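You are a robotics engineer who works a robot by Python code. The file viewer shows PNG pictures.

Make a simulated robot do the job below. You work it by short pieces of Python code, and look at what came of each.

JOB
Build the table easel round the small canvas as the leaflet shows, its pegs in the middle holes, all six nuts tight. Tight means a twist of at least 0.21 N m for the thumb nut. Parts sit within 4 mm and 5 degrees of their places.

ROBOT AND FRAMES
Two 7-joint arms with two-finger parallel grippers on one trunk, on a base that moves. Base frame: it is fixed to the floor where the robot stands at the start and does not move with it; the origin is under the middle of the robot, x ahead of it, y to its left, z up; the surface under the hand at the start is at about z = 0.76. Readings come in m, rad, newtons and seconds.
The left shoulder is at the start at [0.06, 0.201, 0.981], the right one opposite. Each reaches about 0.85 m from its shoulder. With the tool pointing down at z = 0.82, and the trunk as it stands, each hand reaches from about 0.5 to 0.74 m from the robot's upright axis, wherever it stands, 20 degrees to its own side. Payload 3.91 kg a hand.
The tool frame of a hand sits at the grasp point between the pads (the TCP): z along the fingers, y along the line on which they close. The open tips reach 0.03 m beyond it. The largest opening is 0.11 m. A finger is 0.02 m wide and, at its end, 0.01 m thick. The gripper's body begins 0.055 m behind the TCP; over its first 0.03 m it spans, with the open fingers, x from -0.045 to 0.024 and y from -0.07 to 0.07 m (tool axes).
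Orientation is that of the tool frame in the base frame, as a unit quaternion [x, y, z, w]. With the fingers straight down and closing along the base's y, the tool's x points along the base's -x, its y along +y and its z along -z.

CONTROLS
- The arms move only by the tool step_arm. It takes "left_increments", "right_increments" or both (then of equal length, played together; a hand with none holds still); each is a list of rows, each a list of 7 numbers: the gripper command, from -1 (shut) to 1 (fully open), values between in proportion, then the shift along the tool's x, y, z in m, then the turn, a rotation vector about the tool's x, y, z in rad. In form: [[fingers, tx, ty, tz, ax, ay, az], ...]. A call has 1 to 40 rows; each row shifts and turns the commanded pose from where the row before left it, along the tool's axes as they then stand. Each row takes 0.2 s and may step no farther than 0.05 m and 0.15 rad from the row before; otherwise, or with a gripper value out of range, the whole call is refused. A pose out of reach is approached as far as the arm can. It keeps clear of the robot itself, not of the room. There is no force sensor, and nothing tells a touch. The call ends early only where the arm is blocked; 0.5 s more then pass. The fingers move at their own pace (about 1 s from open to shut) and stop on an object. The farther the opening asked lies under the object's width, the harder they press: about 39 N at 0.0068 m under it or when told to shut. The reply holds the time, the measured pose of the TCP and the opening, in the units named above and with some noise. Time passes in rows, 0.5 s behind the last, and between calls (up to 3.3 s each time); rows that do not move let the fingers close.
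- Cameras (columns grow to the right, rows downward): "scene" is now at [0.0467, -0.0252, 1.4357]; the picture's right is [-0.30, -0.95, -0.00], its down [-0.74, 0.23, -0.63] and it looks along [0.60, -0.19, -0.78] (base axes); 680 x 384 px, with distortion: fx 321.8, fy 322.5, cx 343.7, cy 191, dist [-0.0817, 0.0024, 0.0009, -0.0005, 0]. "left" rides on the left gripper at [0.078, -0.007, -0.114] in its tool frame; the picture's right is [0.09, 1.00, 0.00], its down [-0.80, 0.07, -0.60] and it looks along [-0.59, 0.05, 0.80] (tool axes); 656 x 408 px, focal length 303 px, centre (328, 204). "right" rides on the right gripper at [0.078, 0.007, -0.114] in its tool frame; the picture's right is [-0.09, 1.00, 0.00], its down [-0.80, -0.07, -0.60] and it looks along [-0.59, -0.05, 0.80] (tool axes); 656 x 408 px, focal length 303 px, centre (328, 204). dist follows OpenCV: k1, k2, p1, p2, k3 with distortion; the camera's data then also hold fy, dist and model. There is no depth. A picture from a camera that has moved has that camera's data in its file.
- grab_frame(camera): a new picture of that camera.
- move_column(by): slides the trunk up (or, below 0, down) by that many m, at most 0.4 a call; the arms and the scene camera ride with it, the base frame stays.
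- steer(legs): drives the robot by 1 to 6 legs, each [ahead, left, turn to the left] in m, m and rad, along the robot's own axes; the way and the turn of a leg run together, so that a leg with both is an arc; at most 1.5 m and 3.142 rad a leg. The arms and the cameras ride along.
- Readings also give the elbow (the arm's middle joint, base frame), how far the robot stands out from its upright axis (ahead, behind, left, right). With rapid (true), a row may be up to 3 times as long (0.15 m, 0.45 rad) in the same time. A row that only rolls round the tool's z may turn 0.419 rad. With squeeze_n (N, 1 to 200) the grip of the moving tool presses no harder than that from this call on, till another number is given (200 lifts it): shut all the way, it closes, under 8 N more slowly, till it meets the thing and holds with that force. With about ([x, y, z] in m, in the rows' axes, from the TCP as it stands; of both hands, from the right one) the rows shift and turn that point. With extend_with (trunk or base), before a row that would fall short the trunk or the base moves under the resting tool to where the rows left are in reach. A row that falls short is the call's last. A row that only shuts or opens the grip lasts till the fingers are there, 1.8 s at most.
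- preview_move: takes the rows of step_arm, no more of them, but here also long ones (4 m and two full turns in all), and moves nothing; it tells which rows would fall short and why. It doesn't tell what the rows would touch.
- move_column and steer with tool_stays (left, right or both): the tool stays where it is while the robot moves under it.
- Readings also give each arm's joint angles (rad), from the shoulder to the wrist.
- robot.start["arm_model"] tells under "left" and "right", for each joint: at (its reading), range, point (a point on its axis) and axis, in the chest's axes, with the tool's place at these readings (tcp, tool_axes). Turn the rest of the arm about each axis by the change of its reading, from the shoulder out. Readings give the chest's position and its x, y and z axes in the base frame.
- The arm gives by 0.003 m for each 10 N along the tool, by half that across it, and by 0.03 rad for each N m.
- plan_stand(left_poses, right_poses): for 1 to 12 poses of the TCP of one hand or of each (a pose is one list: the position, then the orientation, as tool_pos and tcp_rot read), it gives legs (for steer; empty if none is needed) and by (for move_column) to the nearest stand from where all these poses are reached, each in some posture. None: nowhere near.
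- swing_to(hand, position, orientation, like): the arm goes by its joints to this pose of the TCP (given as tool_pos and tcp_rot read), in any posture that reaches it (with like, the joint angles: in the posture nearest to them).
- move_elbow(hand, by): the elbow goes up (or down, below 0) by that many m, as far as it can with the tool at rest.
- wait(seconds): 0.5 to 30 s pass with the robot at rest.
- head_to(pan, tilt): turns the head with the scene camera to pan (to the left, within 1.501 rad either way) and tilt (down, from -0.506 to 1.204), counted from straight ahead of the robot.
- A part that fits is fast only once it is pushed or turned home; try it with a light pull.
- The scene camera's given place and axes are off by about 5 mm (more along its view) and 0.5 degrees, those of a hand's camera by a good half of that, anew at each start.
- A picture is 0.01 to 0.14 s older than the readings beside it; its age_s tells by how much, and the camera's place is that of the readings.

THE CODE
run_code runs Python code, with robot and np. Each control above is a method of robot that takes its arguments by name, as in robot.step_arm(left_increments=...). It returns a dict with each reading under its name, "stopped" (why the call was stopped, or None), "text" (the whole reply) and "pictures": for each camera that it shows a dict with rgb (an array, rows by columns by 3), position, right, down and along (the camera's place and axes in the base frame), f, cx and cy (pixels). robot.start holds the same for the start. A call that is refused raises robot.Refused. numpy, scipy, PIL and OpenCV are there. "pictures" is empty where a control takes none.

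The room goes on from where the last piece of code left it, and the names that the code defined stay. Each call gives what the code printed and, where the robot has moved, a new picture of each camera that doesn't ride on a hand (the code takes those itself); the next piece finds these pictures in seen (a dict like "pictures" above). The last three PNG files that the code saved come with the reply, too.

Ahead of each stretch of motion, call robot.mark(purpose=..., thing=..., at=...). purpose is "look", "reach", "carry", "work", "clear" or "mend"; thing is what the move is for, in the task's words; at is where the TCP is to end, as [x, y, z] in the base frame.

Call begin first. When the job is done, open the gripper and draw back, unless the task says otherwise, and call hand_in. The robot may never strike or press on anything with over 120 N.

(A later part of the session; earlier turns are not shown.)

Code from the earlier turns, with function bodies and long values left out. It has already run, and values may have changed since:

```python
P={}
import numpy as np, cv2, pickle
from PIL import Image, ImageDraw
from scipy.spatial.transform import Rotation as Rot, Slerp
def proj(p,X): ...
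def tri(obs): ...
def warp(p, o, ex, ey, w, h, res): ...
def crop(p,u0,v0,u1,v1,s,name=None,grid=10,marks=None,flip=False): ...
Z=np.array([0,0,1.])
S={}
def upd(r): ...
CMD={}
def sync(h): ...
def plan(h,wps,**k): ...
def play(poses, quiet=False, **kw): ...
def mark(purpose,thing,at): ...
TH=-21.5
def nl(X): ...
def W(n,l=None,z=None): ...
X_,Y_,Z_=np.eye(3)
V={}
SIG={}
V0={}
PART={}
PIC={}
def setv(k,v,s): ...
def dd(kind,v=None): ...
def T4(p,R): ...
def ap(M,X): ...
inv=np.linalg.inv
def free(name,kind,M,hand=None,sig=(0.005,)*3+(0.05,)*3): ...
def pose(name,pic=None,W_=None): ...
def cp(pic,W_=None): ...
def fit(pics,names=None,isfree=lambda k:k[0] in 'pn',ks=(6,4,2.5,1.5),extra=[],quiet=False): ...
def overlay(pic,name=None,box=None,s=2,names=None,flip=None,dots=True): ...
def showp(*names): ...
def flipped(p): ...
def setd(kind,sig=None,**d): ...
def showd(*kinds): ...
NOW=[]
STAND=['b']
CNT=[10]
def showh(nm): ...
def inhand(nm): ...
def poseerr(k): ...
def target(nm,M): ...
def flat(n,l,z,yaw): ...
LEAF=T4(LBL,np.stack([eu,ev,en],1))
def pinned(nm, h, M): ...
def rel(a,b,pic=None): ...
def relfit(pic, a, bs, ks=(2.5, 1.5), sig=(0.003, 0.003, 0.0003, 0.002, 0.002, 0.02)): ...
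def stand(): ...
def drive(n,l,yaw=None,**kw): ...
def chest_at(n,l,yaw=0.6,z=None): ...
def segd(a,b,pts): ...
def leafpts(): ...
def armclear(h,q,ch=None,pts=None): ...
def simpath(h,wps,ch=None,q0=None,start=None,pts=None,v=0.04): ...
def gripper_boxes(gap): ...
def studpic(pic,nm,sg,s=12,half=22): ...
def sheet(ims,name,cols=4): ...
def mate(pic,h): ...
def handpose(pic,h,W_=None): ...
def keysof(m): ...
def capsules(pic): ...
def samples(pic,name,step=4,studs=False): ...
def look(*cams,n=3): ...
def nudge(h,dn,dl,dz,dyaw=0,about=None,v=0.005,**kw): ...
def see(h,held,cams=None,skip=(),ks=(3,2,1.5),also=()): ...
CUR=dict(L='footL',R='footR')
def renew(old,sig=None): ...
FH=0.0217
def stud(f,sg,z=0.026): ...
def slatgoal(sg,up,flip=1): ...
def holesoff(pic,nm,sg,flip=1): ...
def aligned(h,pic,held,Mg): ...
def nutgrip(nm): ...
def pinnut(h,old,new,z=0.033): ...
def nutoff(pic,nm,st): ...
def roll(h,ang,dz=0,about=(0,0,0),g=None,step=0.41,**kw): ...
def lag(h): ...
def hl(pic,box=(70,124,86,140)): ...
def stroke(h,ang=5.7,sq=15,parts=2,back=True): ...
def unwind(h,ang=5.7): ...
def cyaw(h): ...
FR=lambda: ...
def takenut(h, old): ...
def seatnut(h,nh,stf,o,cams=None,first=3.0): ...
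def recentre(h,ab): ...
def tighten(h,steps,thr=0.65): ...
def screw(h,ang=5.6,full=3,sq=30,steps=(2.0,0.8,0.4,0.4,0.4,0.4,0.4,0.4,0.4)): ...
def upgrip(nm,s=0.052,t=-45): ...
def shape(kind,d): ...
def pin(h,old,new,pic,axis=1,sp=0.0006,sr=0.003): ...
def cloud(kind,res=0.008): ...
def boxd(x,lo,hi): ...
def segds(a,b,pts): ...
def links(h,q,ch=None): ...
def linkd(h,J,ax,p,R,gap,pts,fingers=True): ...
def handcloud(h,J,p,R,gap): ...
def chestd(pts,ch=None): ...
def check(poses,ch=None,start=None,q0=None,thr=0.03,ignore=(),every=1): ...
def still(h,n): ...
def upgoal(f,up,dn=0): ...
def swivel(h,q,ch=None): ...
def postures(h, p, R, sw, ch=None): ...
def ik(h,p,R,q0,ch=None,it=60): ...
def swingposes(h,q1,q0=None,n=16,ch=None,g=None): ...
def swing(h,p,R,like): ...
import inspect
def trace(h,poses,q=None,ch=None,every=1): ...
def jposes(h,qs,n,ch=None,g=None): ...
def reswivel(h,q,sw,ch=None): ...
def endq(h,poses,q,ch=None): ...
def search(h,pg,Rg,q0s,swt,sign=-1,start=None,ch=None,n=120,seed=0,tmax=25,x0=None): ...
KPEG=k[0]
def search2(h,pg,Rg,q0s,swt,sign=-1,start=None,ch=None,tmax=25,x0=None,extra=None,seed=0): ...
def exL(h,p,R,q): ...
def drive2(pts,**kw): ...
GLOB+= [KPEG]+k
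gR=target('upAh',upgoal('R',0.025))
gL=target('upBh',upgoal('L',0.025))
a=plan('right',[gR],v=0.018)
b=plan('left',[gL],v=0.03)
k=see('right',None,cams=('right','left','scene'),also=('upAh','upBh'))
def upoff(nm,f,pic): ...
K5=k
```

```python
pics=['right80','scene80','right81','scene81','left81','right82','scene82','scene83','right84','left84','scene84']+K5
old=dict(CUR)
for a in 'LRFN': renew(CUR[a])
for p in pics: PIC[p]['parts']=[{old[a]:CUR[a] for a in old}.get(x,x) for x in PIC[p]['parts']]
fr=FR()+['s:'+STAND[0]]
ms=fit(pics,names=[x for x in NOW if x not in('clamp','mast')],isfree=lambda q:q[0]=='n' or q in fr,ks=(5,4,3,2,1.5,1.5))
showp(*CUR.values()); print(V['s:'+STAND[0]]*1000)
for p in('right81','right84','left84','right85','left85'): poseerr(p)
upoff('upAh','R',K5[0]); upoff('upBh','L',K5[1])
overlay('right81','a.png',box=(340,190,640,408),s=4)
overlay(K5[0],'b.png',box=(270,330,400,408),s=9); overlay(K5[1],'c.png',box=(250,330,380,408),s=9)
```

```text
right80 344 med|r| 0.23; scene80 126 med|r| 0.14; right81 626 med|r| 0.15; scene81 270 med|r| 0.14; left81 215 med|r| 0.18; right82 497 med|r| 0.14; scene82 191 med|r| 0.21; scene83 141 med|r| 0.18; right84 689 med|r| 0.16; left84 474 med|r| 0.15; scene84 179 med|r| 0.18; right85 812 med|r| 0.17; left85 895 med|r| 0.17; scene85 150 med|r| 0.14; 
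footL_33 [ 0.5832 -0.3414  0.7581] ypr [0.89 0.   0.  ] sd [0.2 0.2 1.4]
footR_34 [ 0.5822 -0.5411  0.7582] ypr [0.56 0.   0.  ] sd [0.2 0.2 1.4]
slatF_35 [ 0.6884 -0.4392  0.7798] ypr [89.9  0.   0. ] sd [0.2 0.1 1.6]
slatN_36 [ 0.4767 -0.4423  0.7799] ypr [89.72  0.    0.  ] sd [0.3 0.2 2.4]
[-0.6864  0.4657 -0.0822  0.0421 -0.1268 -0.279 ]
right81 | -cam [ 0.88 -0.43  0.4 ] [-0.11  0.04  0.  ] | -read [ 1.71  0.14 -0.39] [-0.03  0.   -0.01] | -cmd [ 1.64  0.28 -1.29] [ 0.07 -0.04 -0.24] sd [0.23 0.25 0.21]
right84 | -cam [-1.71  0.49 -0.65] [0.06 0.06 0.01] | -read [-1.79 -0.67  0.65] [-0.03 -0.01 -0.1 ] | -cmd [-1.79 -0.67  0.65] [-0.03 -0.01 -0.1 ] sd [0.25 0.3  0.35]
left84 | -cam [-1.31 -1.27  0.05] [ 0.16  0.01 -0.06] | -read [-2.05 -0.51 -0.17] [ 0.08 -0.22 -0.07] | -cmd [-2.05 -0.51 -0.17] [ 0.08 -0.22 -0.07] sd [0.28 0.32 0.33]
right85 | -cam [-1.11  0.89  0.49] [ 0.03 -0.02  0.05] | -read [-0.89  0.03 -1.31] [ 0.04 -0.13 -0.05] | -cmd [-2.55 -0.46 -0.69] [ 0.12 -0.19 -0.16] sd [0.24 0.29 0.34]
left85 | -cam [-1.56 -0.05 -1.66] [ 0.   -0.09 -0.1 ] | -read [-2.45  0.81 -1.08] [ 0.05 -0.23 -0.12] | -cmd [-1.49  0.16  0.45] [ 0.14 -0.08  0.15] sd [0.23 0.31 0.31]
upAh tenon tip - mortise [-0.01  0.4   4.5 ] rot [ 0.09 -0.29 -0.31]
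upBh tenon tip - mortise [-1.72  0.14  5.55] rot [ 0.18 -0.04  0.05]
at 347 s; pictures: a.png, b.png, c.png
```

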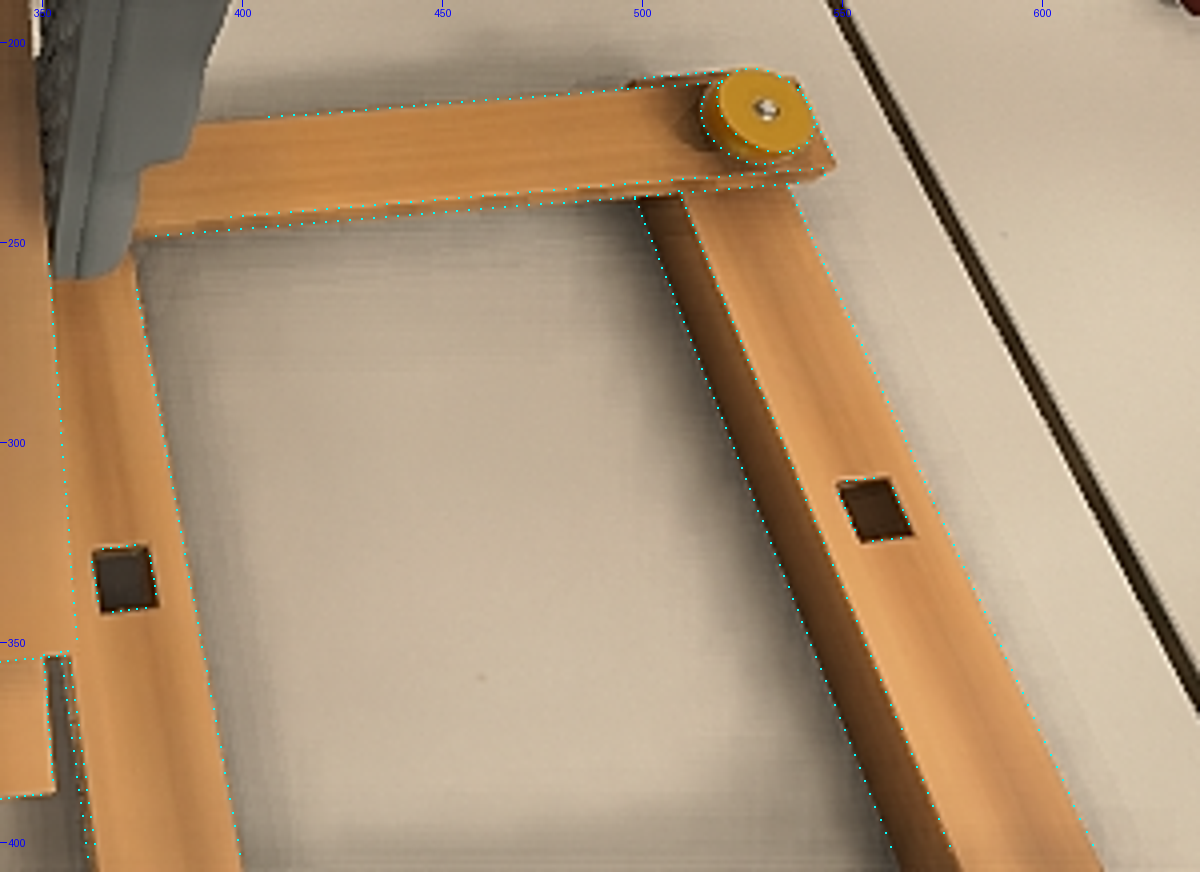

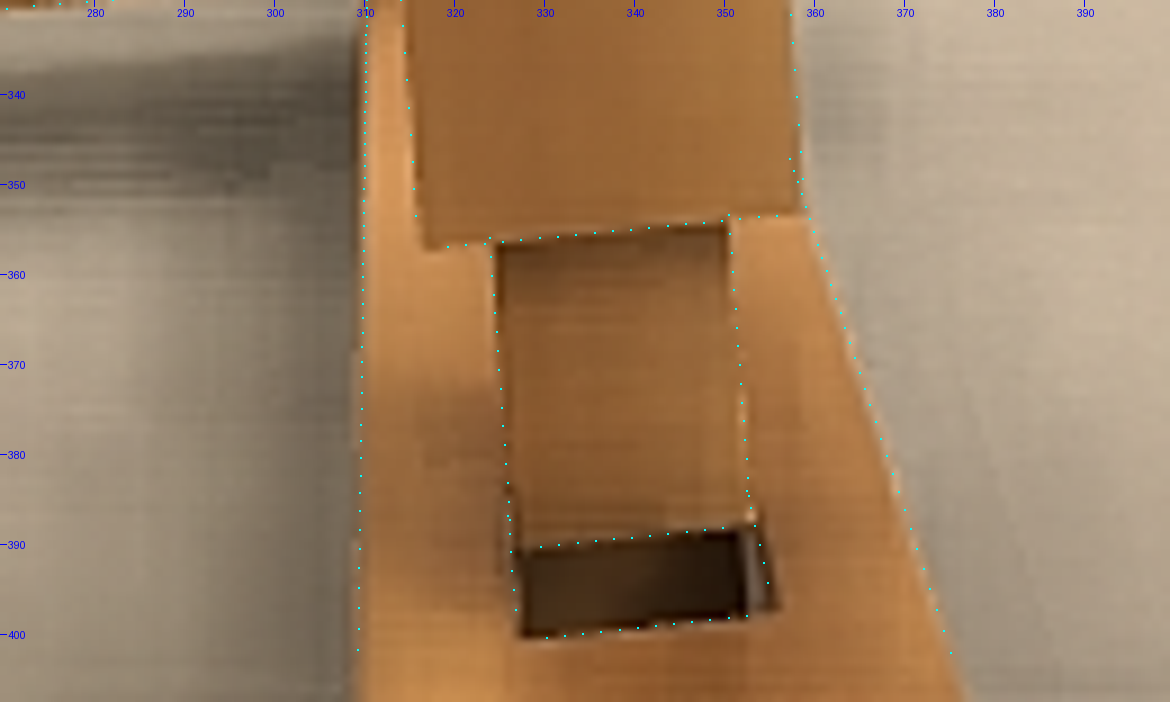

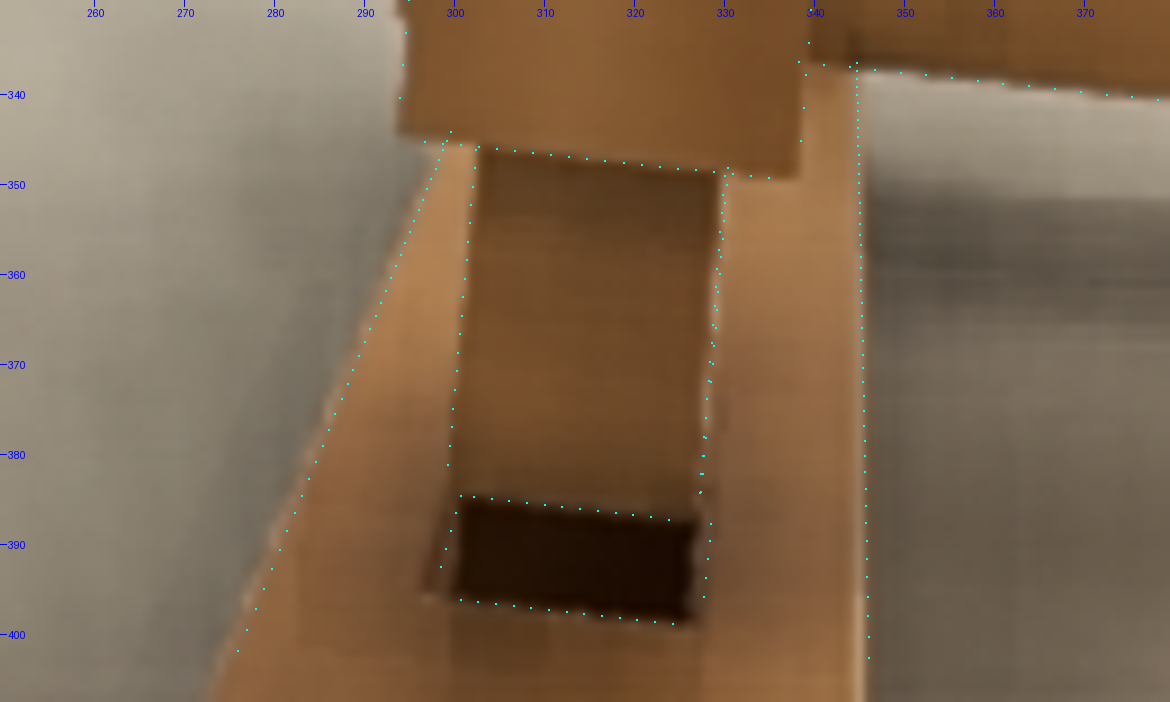

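```python
def dw(h,*steps,v=0.003):
    p,R=CMD[h]; return plan(h,[(p+W(*s)/1000,) for s in steps],v=v,ease=False)
mark('work','uprights into mortises',CMD['right'][0]-Z*0.009)
play({'right':dw('right',(0,-0.6,-3),(0,-0.6,-8.5)),'left':dw('left',(1.7,0.4,-4),(1.7,0.4,-9.5))})
k=see('right',None,cams=('right','left','scene'),skip=('clamp','mast'))
upoff('upAh','R',k[0]); upoff('upBh','L',k[1]); poseerr(k[1])
overlay(k[0],'a.png',box=(270,310,400,408),s=8); overlay(k[1],'b.png',box=(250,310,380,408),s=8)
```

```text
right pos [ 0.3237 -0.7091  0.8705] err mm [-0.2  0.2  0.6] rot err deg [ 0.03 -0.19 -0.1 ] gap 0.0214 q [-0.05  1.07 -0.11  2.26  0.17 -1.16 -0.26] t 348.8
left pos [ 0.3959 -0.5241  0.8638] err mm [ 0.2 -1.1  0.4] rot err deg [-0.03 -0.02  0.06] gap 0.0218 q [-0.59  1.31 -0.15  2.08  0.6  -1.19 -0.1 ] t 348.8
right86 762 med|r| 0.18; left86 884 med|r| 0.17; scene86 161 med|r| 0.14; 
right86 | -cam [-1.01 -0.29 -0.11] [-0.03 -0.    0.  ] | -read [-1.7 -0.7 -1. ] [ 0.09 -0.06  0.01] | -cmd [-1.97 -0.58 -0.38] [ 0.18 -0.22 -0.09] sd [0.09 0.11 0.23]
upAh tenon tip - mortise [ 0.61 -0.19 -3.68] rot [ 0.15 -0.32 -0.24]
upBh tenon tip - mortise [-0.33  0.66 -4.68] rot [ 0.09 -0.05  0.02]
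left86 | -cam [-1.92 -0.79 -0.82] [ 0.11 -0.08 -0.02] | -read [-2.43  1.39 -0.7 ] [ 0.07 -0.06  0.07] | -cmd [-1.82  0.44 -0.28] [ 0.05 -0.09  0.12] sd [0.09 0.11 0.15]
at 349 s; pictures: scene, a.png, b.png
```

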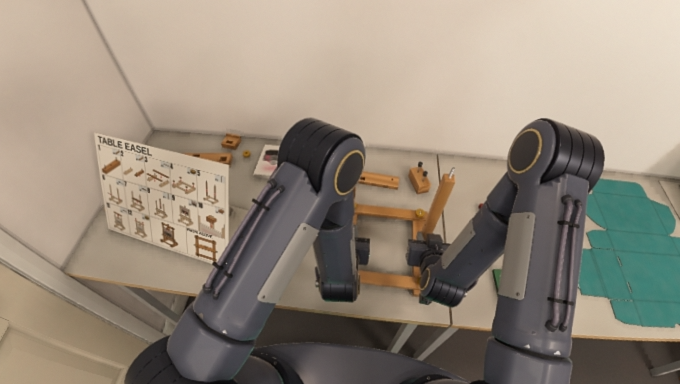

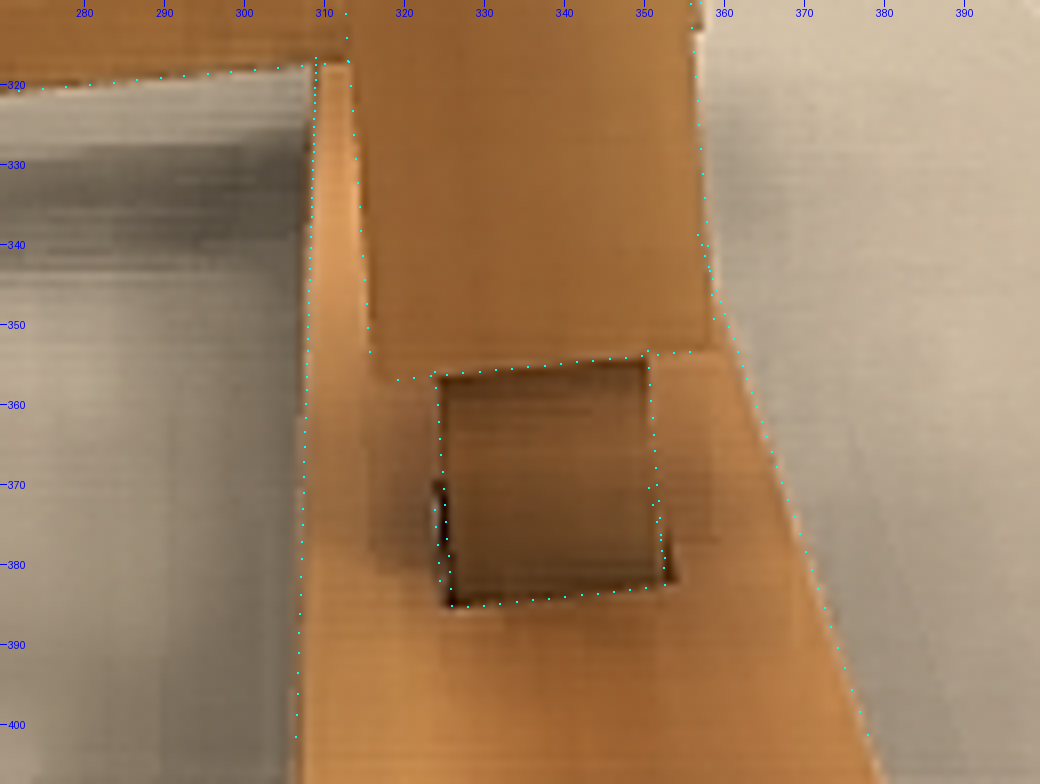

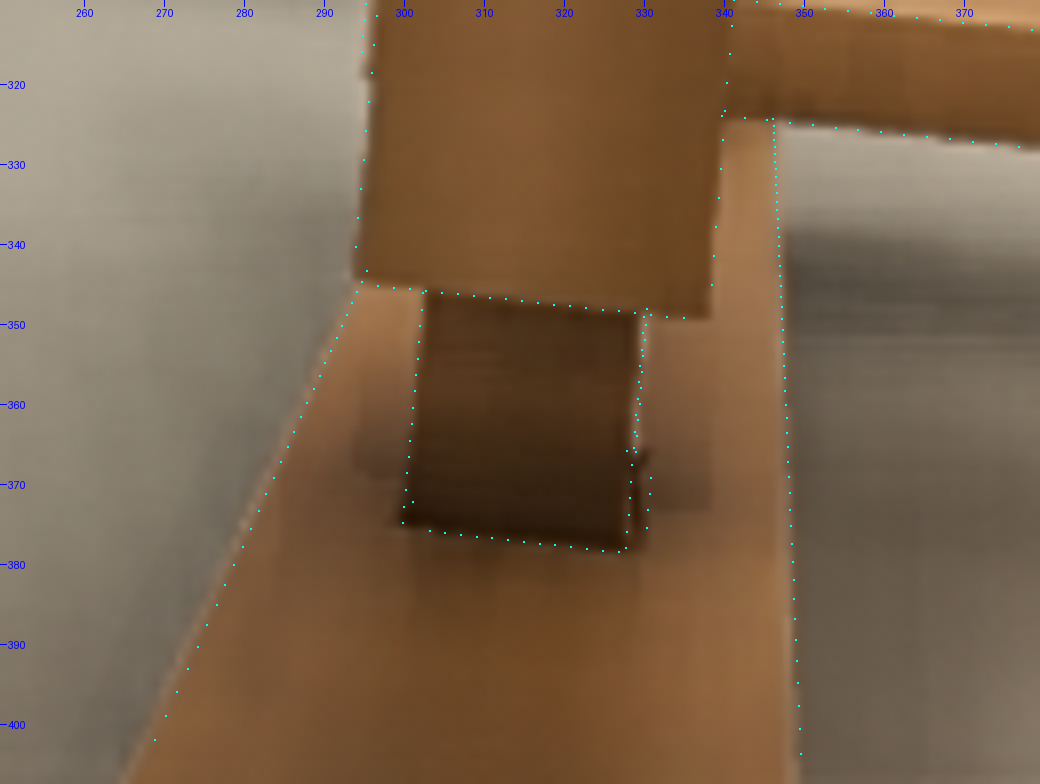

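```python
mark('work','uprights into mortises',CMD['right'][0]-Z*0.019)
play({'right':dw('right',(-0.3,0,-19.1),v=0.004),'left':dw('left',(0.2,-0.3,-18.1),v=0.004)})
for nm in('upAh','upBh'): renew(nm,sig=[0.002,0.0002,0.002,0.002,0.01,0.002])
UA=[x for x in NOW if x.startswith('upAh')][0]; UB=[x for x in NOW if x.startswith('upBh')][0]
k=look('right','left','scene')
for x in k[:2]: SIG['n:'+x][:]=[0.002]*3+[0.003]*3
fit(k,names=[x for x in NOW if x not in('clamp','mast')],isfree=lambda q:q[0]=='n' or q in('p:'+UA,'p:'+UB),ks=(5,4,3,2,1.5))
upoff(UA,'R',k[0]); upoff(UB,'L',k[1]); poseerr(k[0]); poseerr(k[1]); showh(UA); showh(UB)
overlay(k[0],'a.png',box=(270,300,400,398),s=8); overlay(k[1],'b.png',box=(250,300,380,398),s=8)
```

```text
right pos [ 0.3227 -0.7098  0.8543] err mm [-0.9 -0.6  3.5] rot err deg [ 0.   -0.34 -0.11] gap 0.0214 q [-0.03  1.13 -0.12  2.23  0.14 -1.2  -0.25] t 350.1
left pos [ 0.3955 -0.5236  0.848 ] err mm [-0.3 -0.3  2.7] rot err deg [-0.02 -0.22  0.23] gap 0.0218 q [-0.58  1.37 -0.16  2.05  0.59 -1.21 -0.08] t 350.1
right87 691 med|r| 0.16; left87 826 med|r| 0.20; scene87 166 med|r| 0.14; 
upAh_37 tenon tip - mortise [  0.68  -0.32 -20.  ] rot [ 0.11 -0.44 -0.19]
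upBh_38 tenon tip - mortise [  1.01   0.6  -19.88] rot [ 0.19 -0.12  0.16]
right87 | -cam [-0.99  0.01  0.58] [0.13 0.07 0.07] | -read [-1.6   0.21 -1.03] [ 0.05 -0.15  0.07] | -cmd [-2.25 -0.68  2.49] [ 0.18 -0.47 -0.04] sd [0.17 0.11 0.27]
left87 | -cam [-2.47 -0.12 -1.68] [ 0.1   0.01 -0.06] | -read [-1.75  0.78  0.1 ] [ 0.05 -0.1   0.04] | -cmd [-1.89  0.45  2.83] [ 0.11 -0.31  0.28] sd [0.07 0.06 0.14]
upAh_37 in hand [39.67  0.11 71.02] axes [[-0.8098, 0.0011, -0.5867], [0.0008, 1.0, 0.0008], [0.5867, 0.0002, -0.8098]] moved [-0.22 -0.02 -0.29  0.04  2.22  0.59] sd [0.44 0.1  0.93 1.96 4.13 1.47]
upBh_38 in hand [41.32 -0.   65.74] axes [[-0.869, -0.0015, -0.4948], [-0.0014, 1.0, -0.0007], [0.4948, 0.0001, -0.869]] moved [-0.34  0.05 -0.92 -0.13  2.75 -0.66] sd [0.37 0.09 0.94 1.96 9.52 1.73]
at 350 s; pictures: scene, a.png, b.png
```

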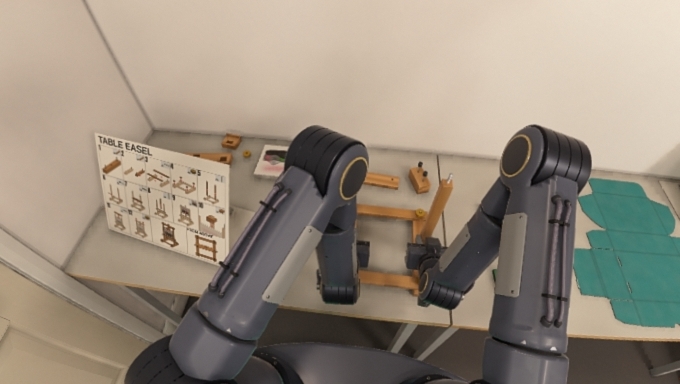

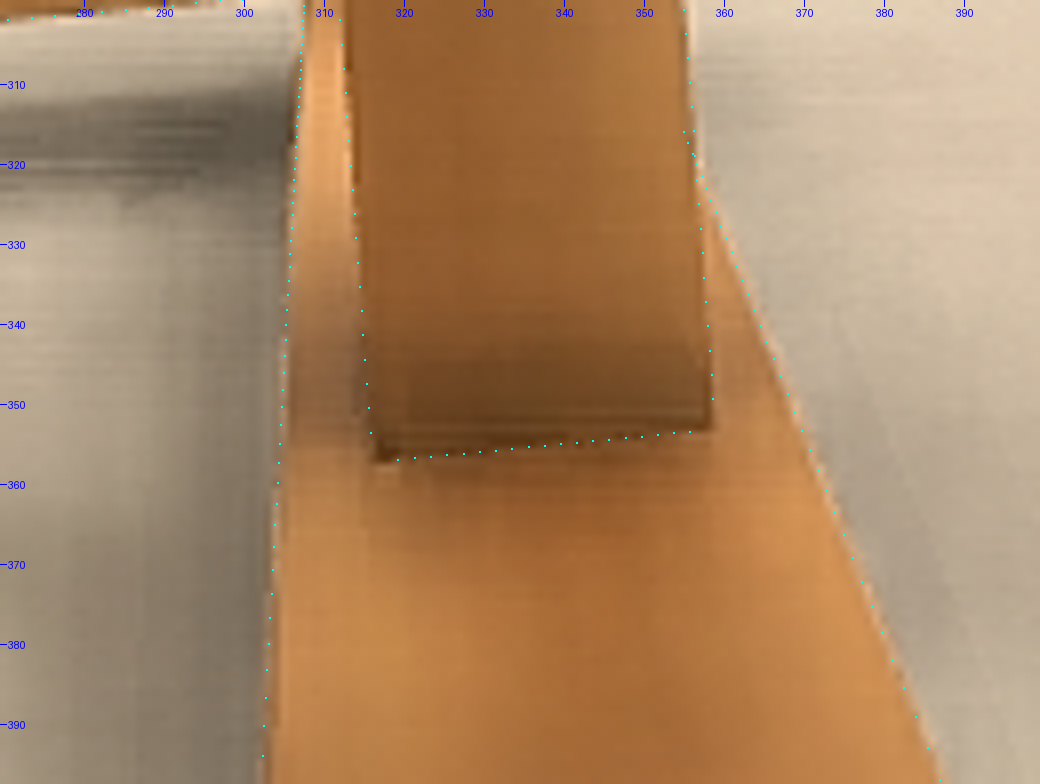

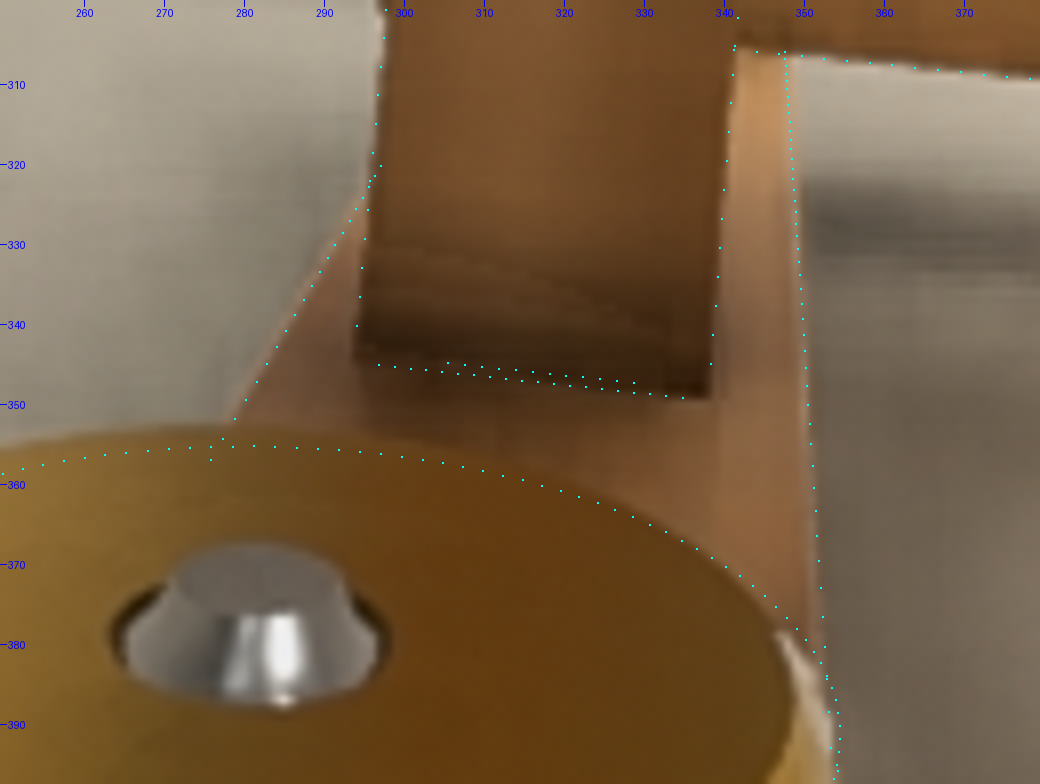

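```python
K7=k
mark('work','uprights, light pull',CMD['right'][0]+Z*0.005)
play({'right':dw('right',(0,0,5.2),v=0.003),'left':dw('left',(0,0,5.2),v=0.003)})
k=look('right','left','scene')
def pair(a,b,box,s,name):
    Image.fromarray(np.hstack([np.array(crop(flipped(P[x]) if PIC[x]['cam']!='scene' else P[x],*box,s)) for x in(a,b)])).save(name)
pair(K7[0],k[0],(260,280,400,408),5,'a.png'); pair(K7[1],k[1],(250,280,390,408),5,'b.png')
```

```text
right pos [ 0.3228 -0.7092  0.8567] err mm [-0.8  0.   0.7] rot err deg [0.08 0.06 0.15] gap 0.0214 q [-0.04  1.12 -0.12  2.24  0.15 -1.18 -0.26] t 351.0
left pos [ 0.3955 -0.524   0.8515] err mm [-0.3 -0.7  1. ] rot err deg [-0.08 -0.01  0.16] gap 0.0218 q [-0.58  1.35 -0.16  2.06  0.59 -1.21 -0.08] t 351.0
at 351 s; pictures: scene, a.png, b.png
```

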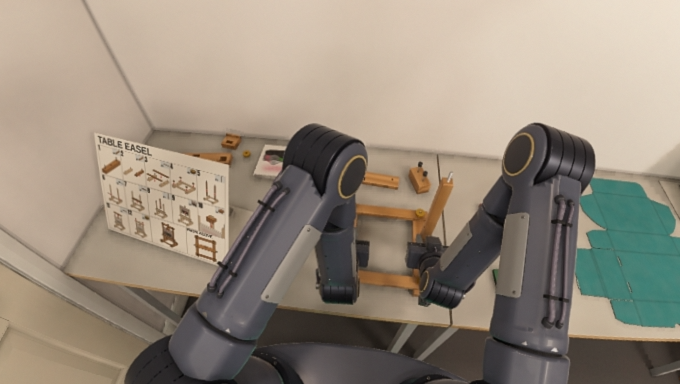

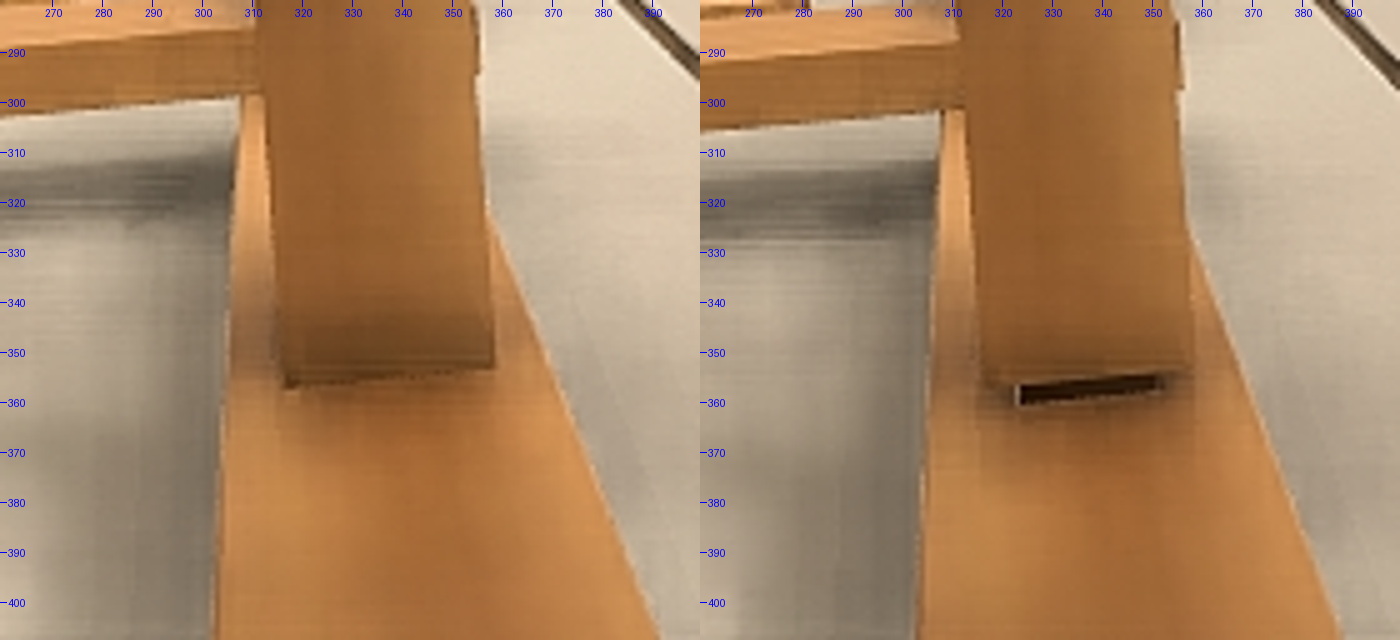

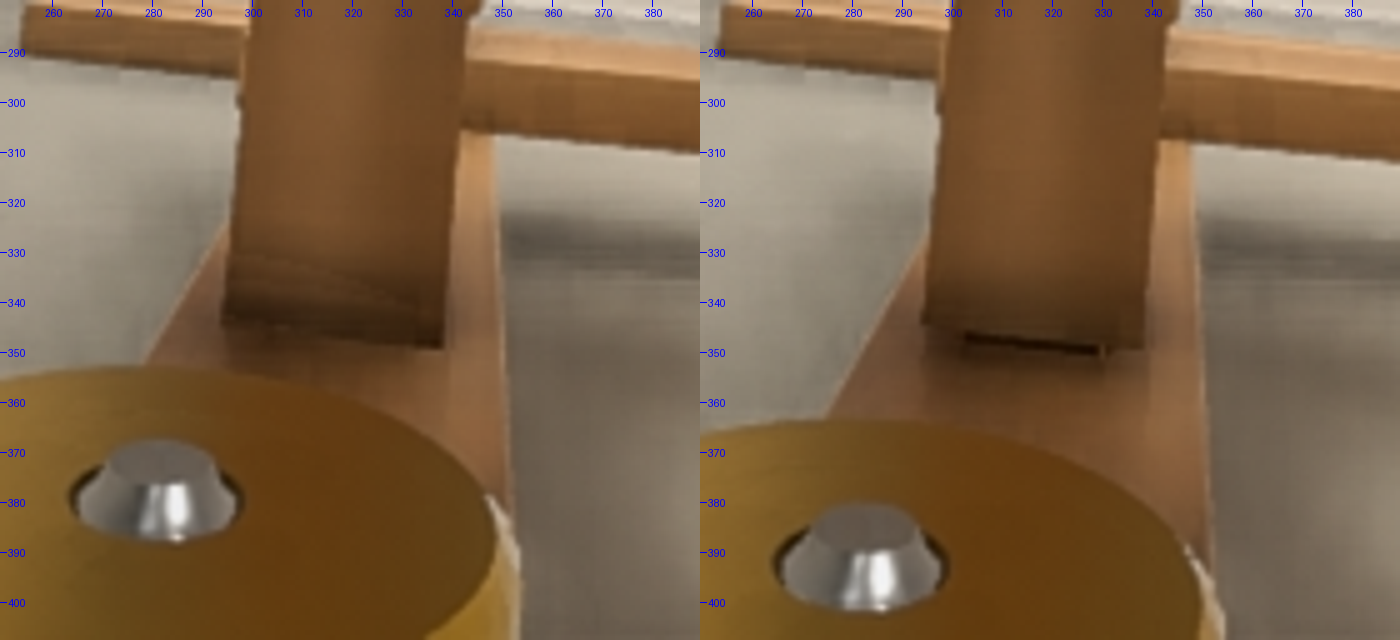

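```python
mark('work','uprights into mortises',CMD['right'][0]-Z*0.008)
play({'right':dw('right',(0,0,-3),(1.2,0,-8.2),v=0.003),'left':dw('left',(0,0,-3),(1.0,0,-8.0),v=0.003)})
k=look('right','left','scene')
for x in k[:2]: SIG['n:'+x][:]=[0.002]*3+[0.003]*3
fit(k,names=[x for x in NOW if x not in('clamp','mast')],isfree=lambda q:q[0]=='n',ks=(5,4,3,2,1.5))
upoff(UA,'R',k[0]); upoff(UB,'L',k[1]); poseerr(k[0]); poseerr(k[1])
pair(K7[0],k[0],(260,280,400,408),5,'a.png'); pair(K7[1],k[1],(250,280,390,408),5,'b.png')
```

```text
right pos [ 0.3244 -0.7097  0.8537] err mm [-0.3 -0.1  5.9] rot err deg [-0.19 -0.25  0.05] gap 0.0214 q [-0.04  1.13 -0.12  2.22  0.15 -1.19 -0.26] t 351.9
left pos [ 0.3951 -0.5232  0.8481] err mm [-1.6  0.5  5.6] rot err deg [-0.32 -0.43  0.22] gap 0.0218 q [-0.58  1.37 -0.16  2.05  0.58 -1.22 -0.08] t 351.9
right89 691 med|r| 0.16; left89 840 med|r| 0.18; scene89 166 med|r| 0.15; 
upAh_37 tenon tip - mortise [  0.93  -0.41 -20.1 ] rot [-0.05 -0.36 -0.12]
upBh_38 tenon tip - mortise [  0.83   0.62 -20.05] rot [ 0.04 -0.42  0.02]
right89 | -cam [-1.97 -0.09  0.6 ] [-0.04  0.02  0.09] | -read [-2.78 -0.37 -0.5 ] [ 0.11 -0.09 -0.02] | -cmd [-3.08 -0.55  5.42] [ 0.02 -0.4   0.03] sd [0.16 0.11 0.25]
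left89 | -cam [-1.62 -1.76 -0.94] [ 0.11 -0.06 -0.  ] | -read [-1.89  0.88 -0.31] [ 0.1  -0.11 -0.09] | -cmd [-3.54  0.77  5.31] [-0.04 -0.62  0.13] sd [0.05 0.06 0.14]
at 352 s; pictures: scene, a.png, b.png
```

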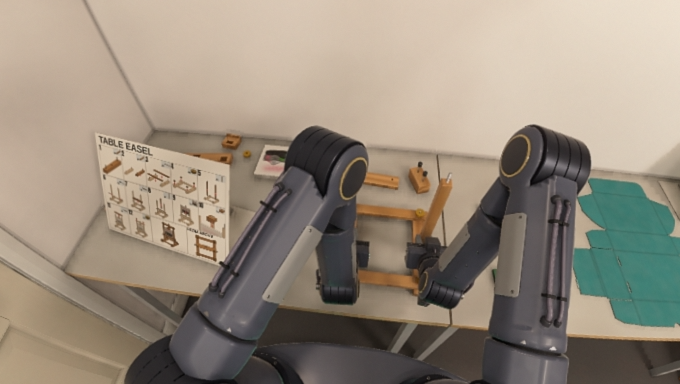

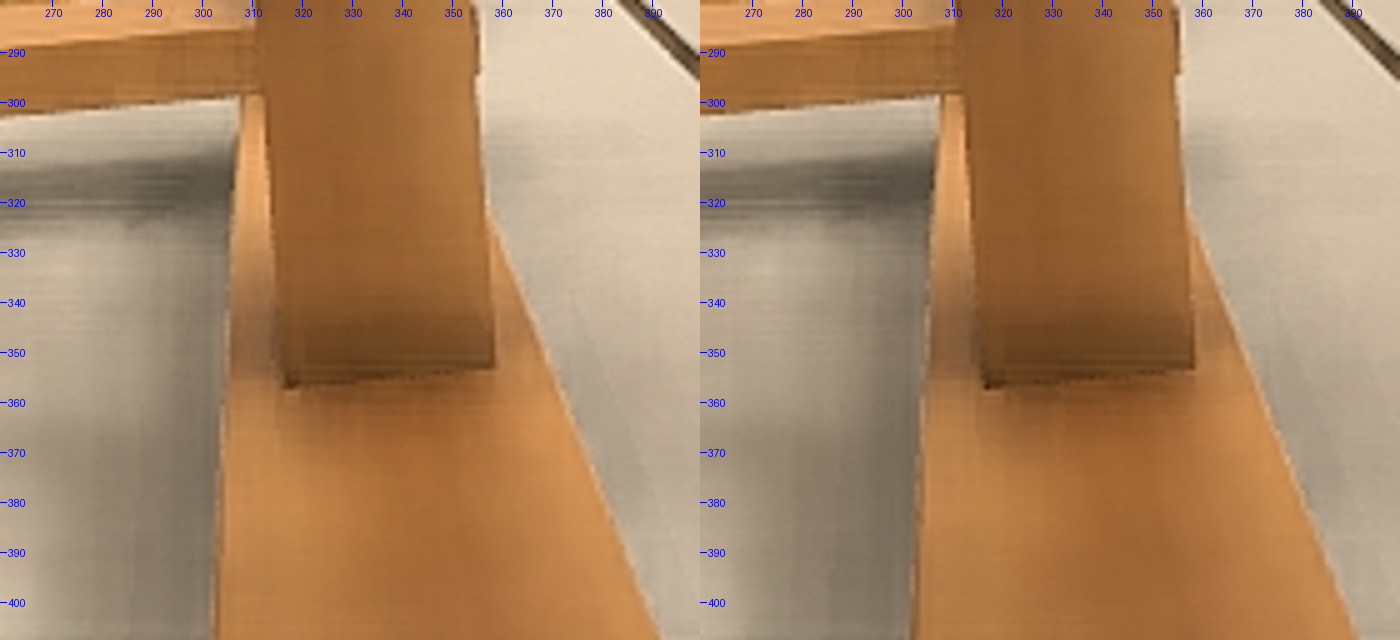

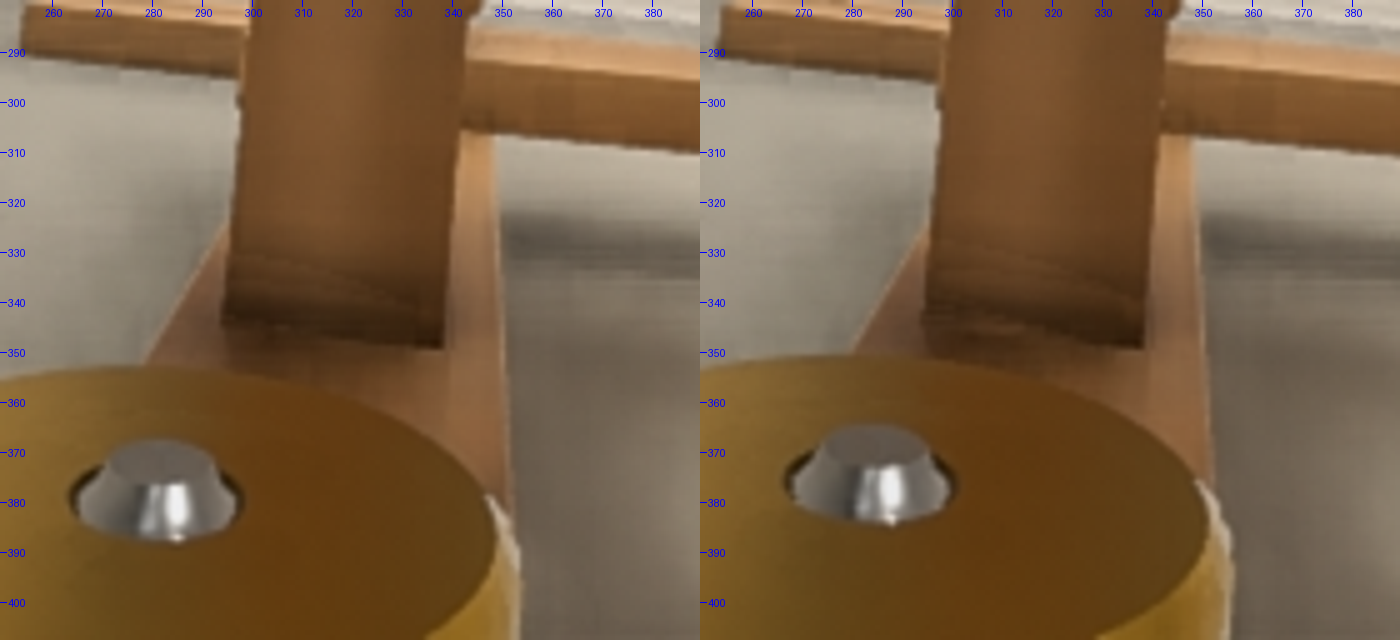

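```python
def fl(pic,u,v): 
    h,w=P[pic]['rgb'].shape[:2]; return (cp(pic),w-1-u,h-1-v)
X1,e1=tri([fl('right82',534,299),fl('left85',480.5,269),fl('left84',470,361)]); X2,e2=tri([fl('right82',582.5,310),fl('left85',505.5,273.5),fl('left84',495,375)])
print(nl(X1),e1,nl(X2),e2)
setd('peg',r=0.006,h=0.012,rs=0.0025,ls=0.05) if False else None
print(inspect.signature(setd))
V['d:peg'][:]=[0.006,0.012,0.0025,0.05]; V0['d:peg']=V['d:peg'].copy()
for nm,X in (('pegF',X1),('pegN',X2)):
    free(nm,'peg',T4(X-Z*0.006,np.eye(3)),sig=[0.004]*3+[0.03,0.03,1e-5]); NOW.append(nm)
pp=['right82','left84','left85','left86','left87','left89','scene81','scene85']
for p in pp: PIC[p]['parts']+=['pegF','pegN']
fit(pp,isfree=lambda q:q in('p:pegF','p:pegN','d:peg','p:holder','d:holder'),names=['pegF','pegN','holder'],ks=(3,2,1.5,1.5))
showd('peg','holder'); showp('pegF','pegN','holder')
overlay('right82','a.png',box=(500,280,656,408),s=7); overlay('left87','b.png',box=(440,200,560,320),s=7)
c=P['left1']; a=warp(c,ap(LEAF,[0.0,0.19,0]),LEAF[:3,0],-LEAF[:3,1],1400,800,0.00012); Image.fromarray(a).save('c.png')
```

```text
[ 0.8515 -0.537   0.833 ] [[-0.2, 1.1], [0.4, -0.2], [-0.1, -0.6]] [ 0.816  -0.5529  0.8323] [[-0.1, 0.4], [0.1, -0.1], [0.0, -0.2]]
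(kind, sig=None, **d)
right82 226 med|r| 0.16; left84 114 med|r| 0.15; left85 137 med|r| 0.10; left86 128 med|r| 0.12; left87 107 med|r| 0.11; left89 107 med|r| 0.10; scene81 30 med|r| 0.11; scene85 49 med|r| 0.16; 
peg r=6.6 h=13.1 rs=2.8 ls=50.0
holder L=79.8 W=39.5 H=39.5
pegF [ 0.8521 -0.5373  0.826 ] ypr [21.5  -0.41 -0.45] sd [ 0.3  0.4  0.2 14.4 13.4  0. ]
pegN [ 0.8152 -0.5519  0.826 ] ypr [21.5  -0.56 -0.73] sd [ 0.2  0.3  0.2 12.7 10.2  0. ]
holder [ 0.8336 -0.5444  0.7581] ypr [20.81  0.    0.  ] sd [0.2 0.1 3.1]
at 352 s; pictures: a.png, b.png, c.png
```

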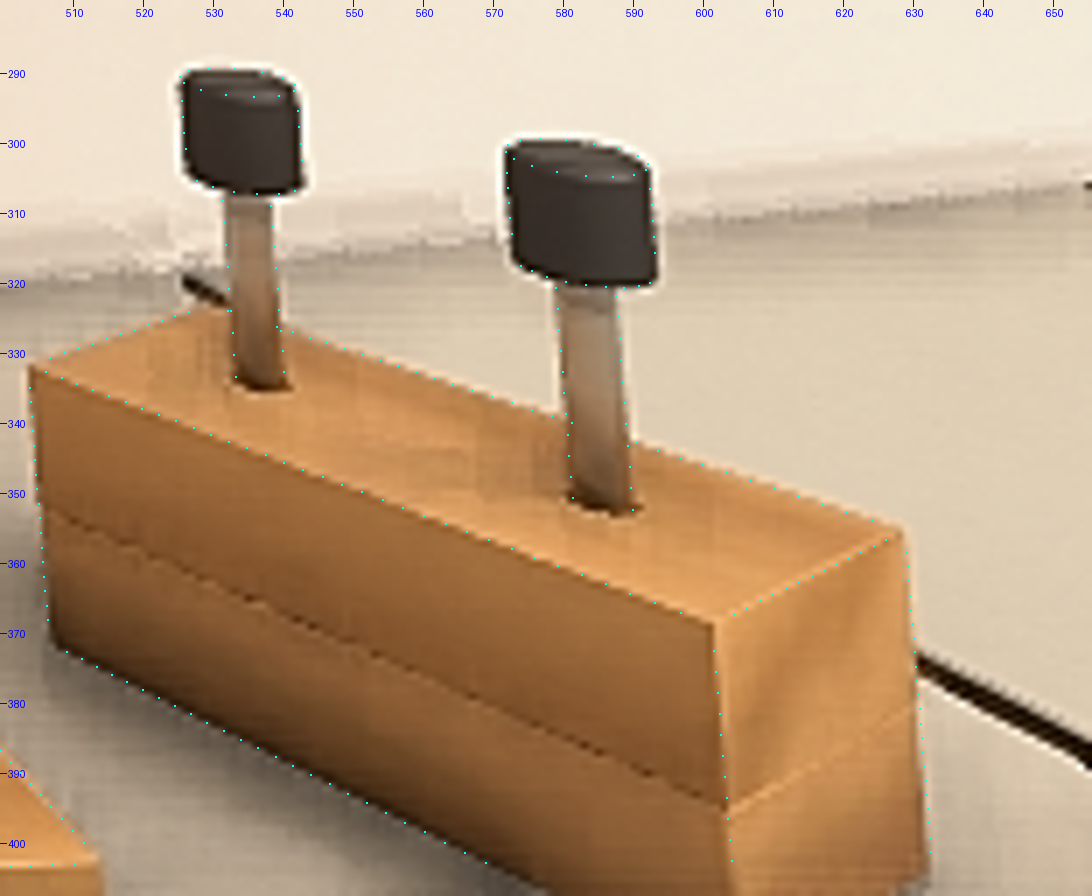

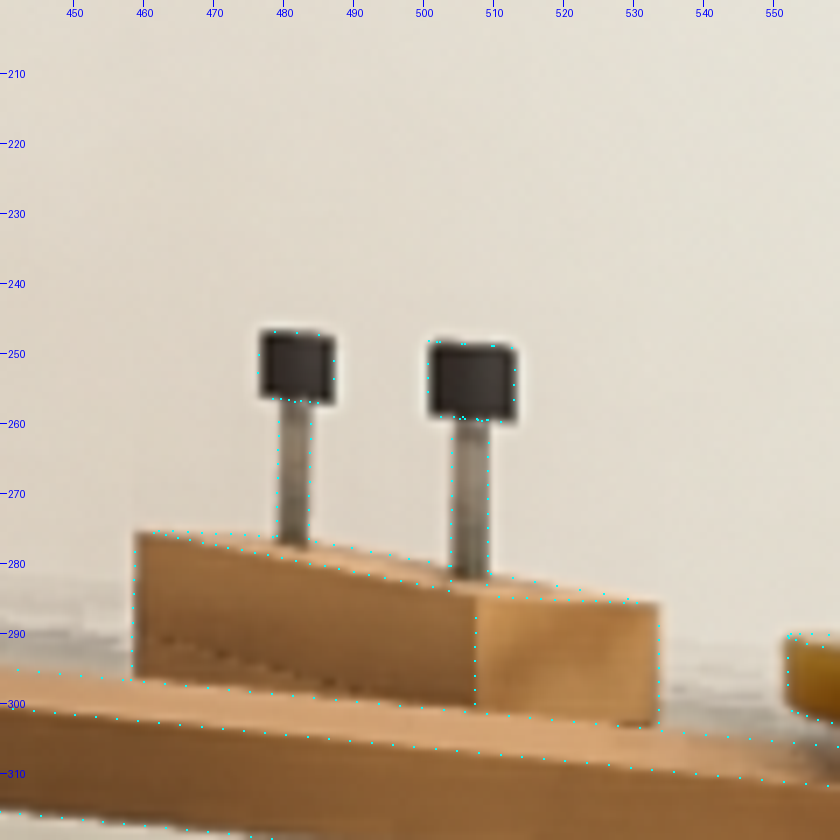

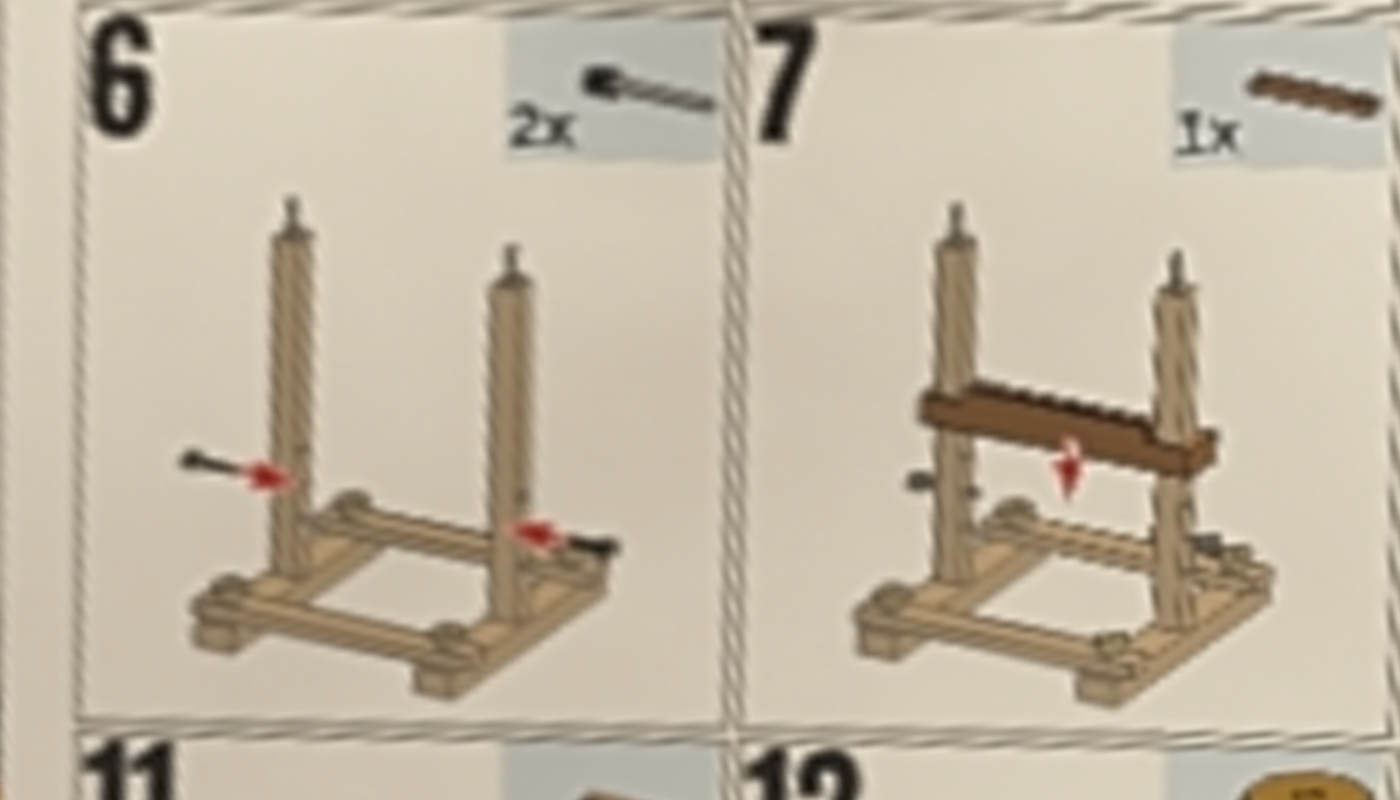

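```python
res=0.00006
for nm,k_ in (('a','left0'),('b','right0')):
    c=cp(k_) if k_ in PIC else P[k_]
    a=warp(c,ap(LEAF,[0.306,0.082,0]),LEAF[:3,0],-LEAF[:3,1],1450,1250,res); Image.fromarray(a).save(nm+'.png')
    if nm=='a': A0=a
c=cp('left0'); print(np.linalg.norm(np.diff(proj(c,ap(LEAF,np.array([[0.31,0.045,0],[0.39,0.045,0]]))),axis=0)))
```

```text
74.99955218200576
at 352 s; pictures: a.png, b.png
```

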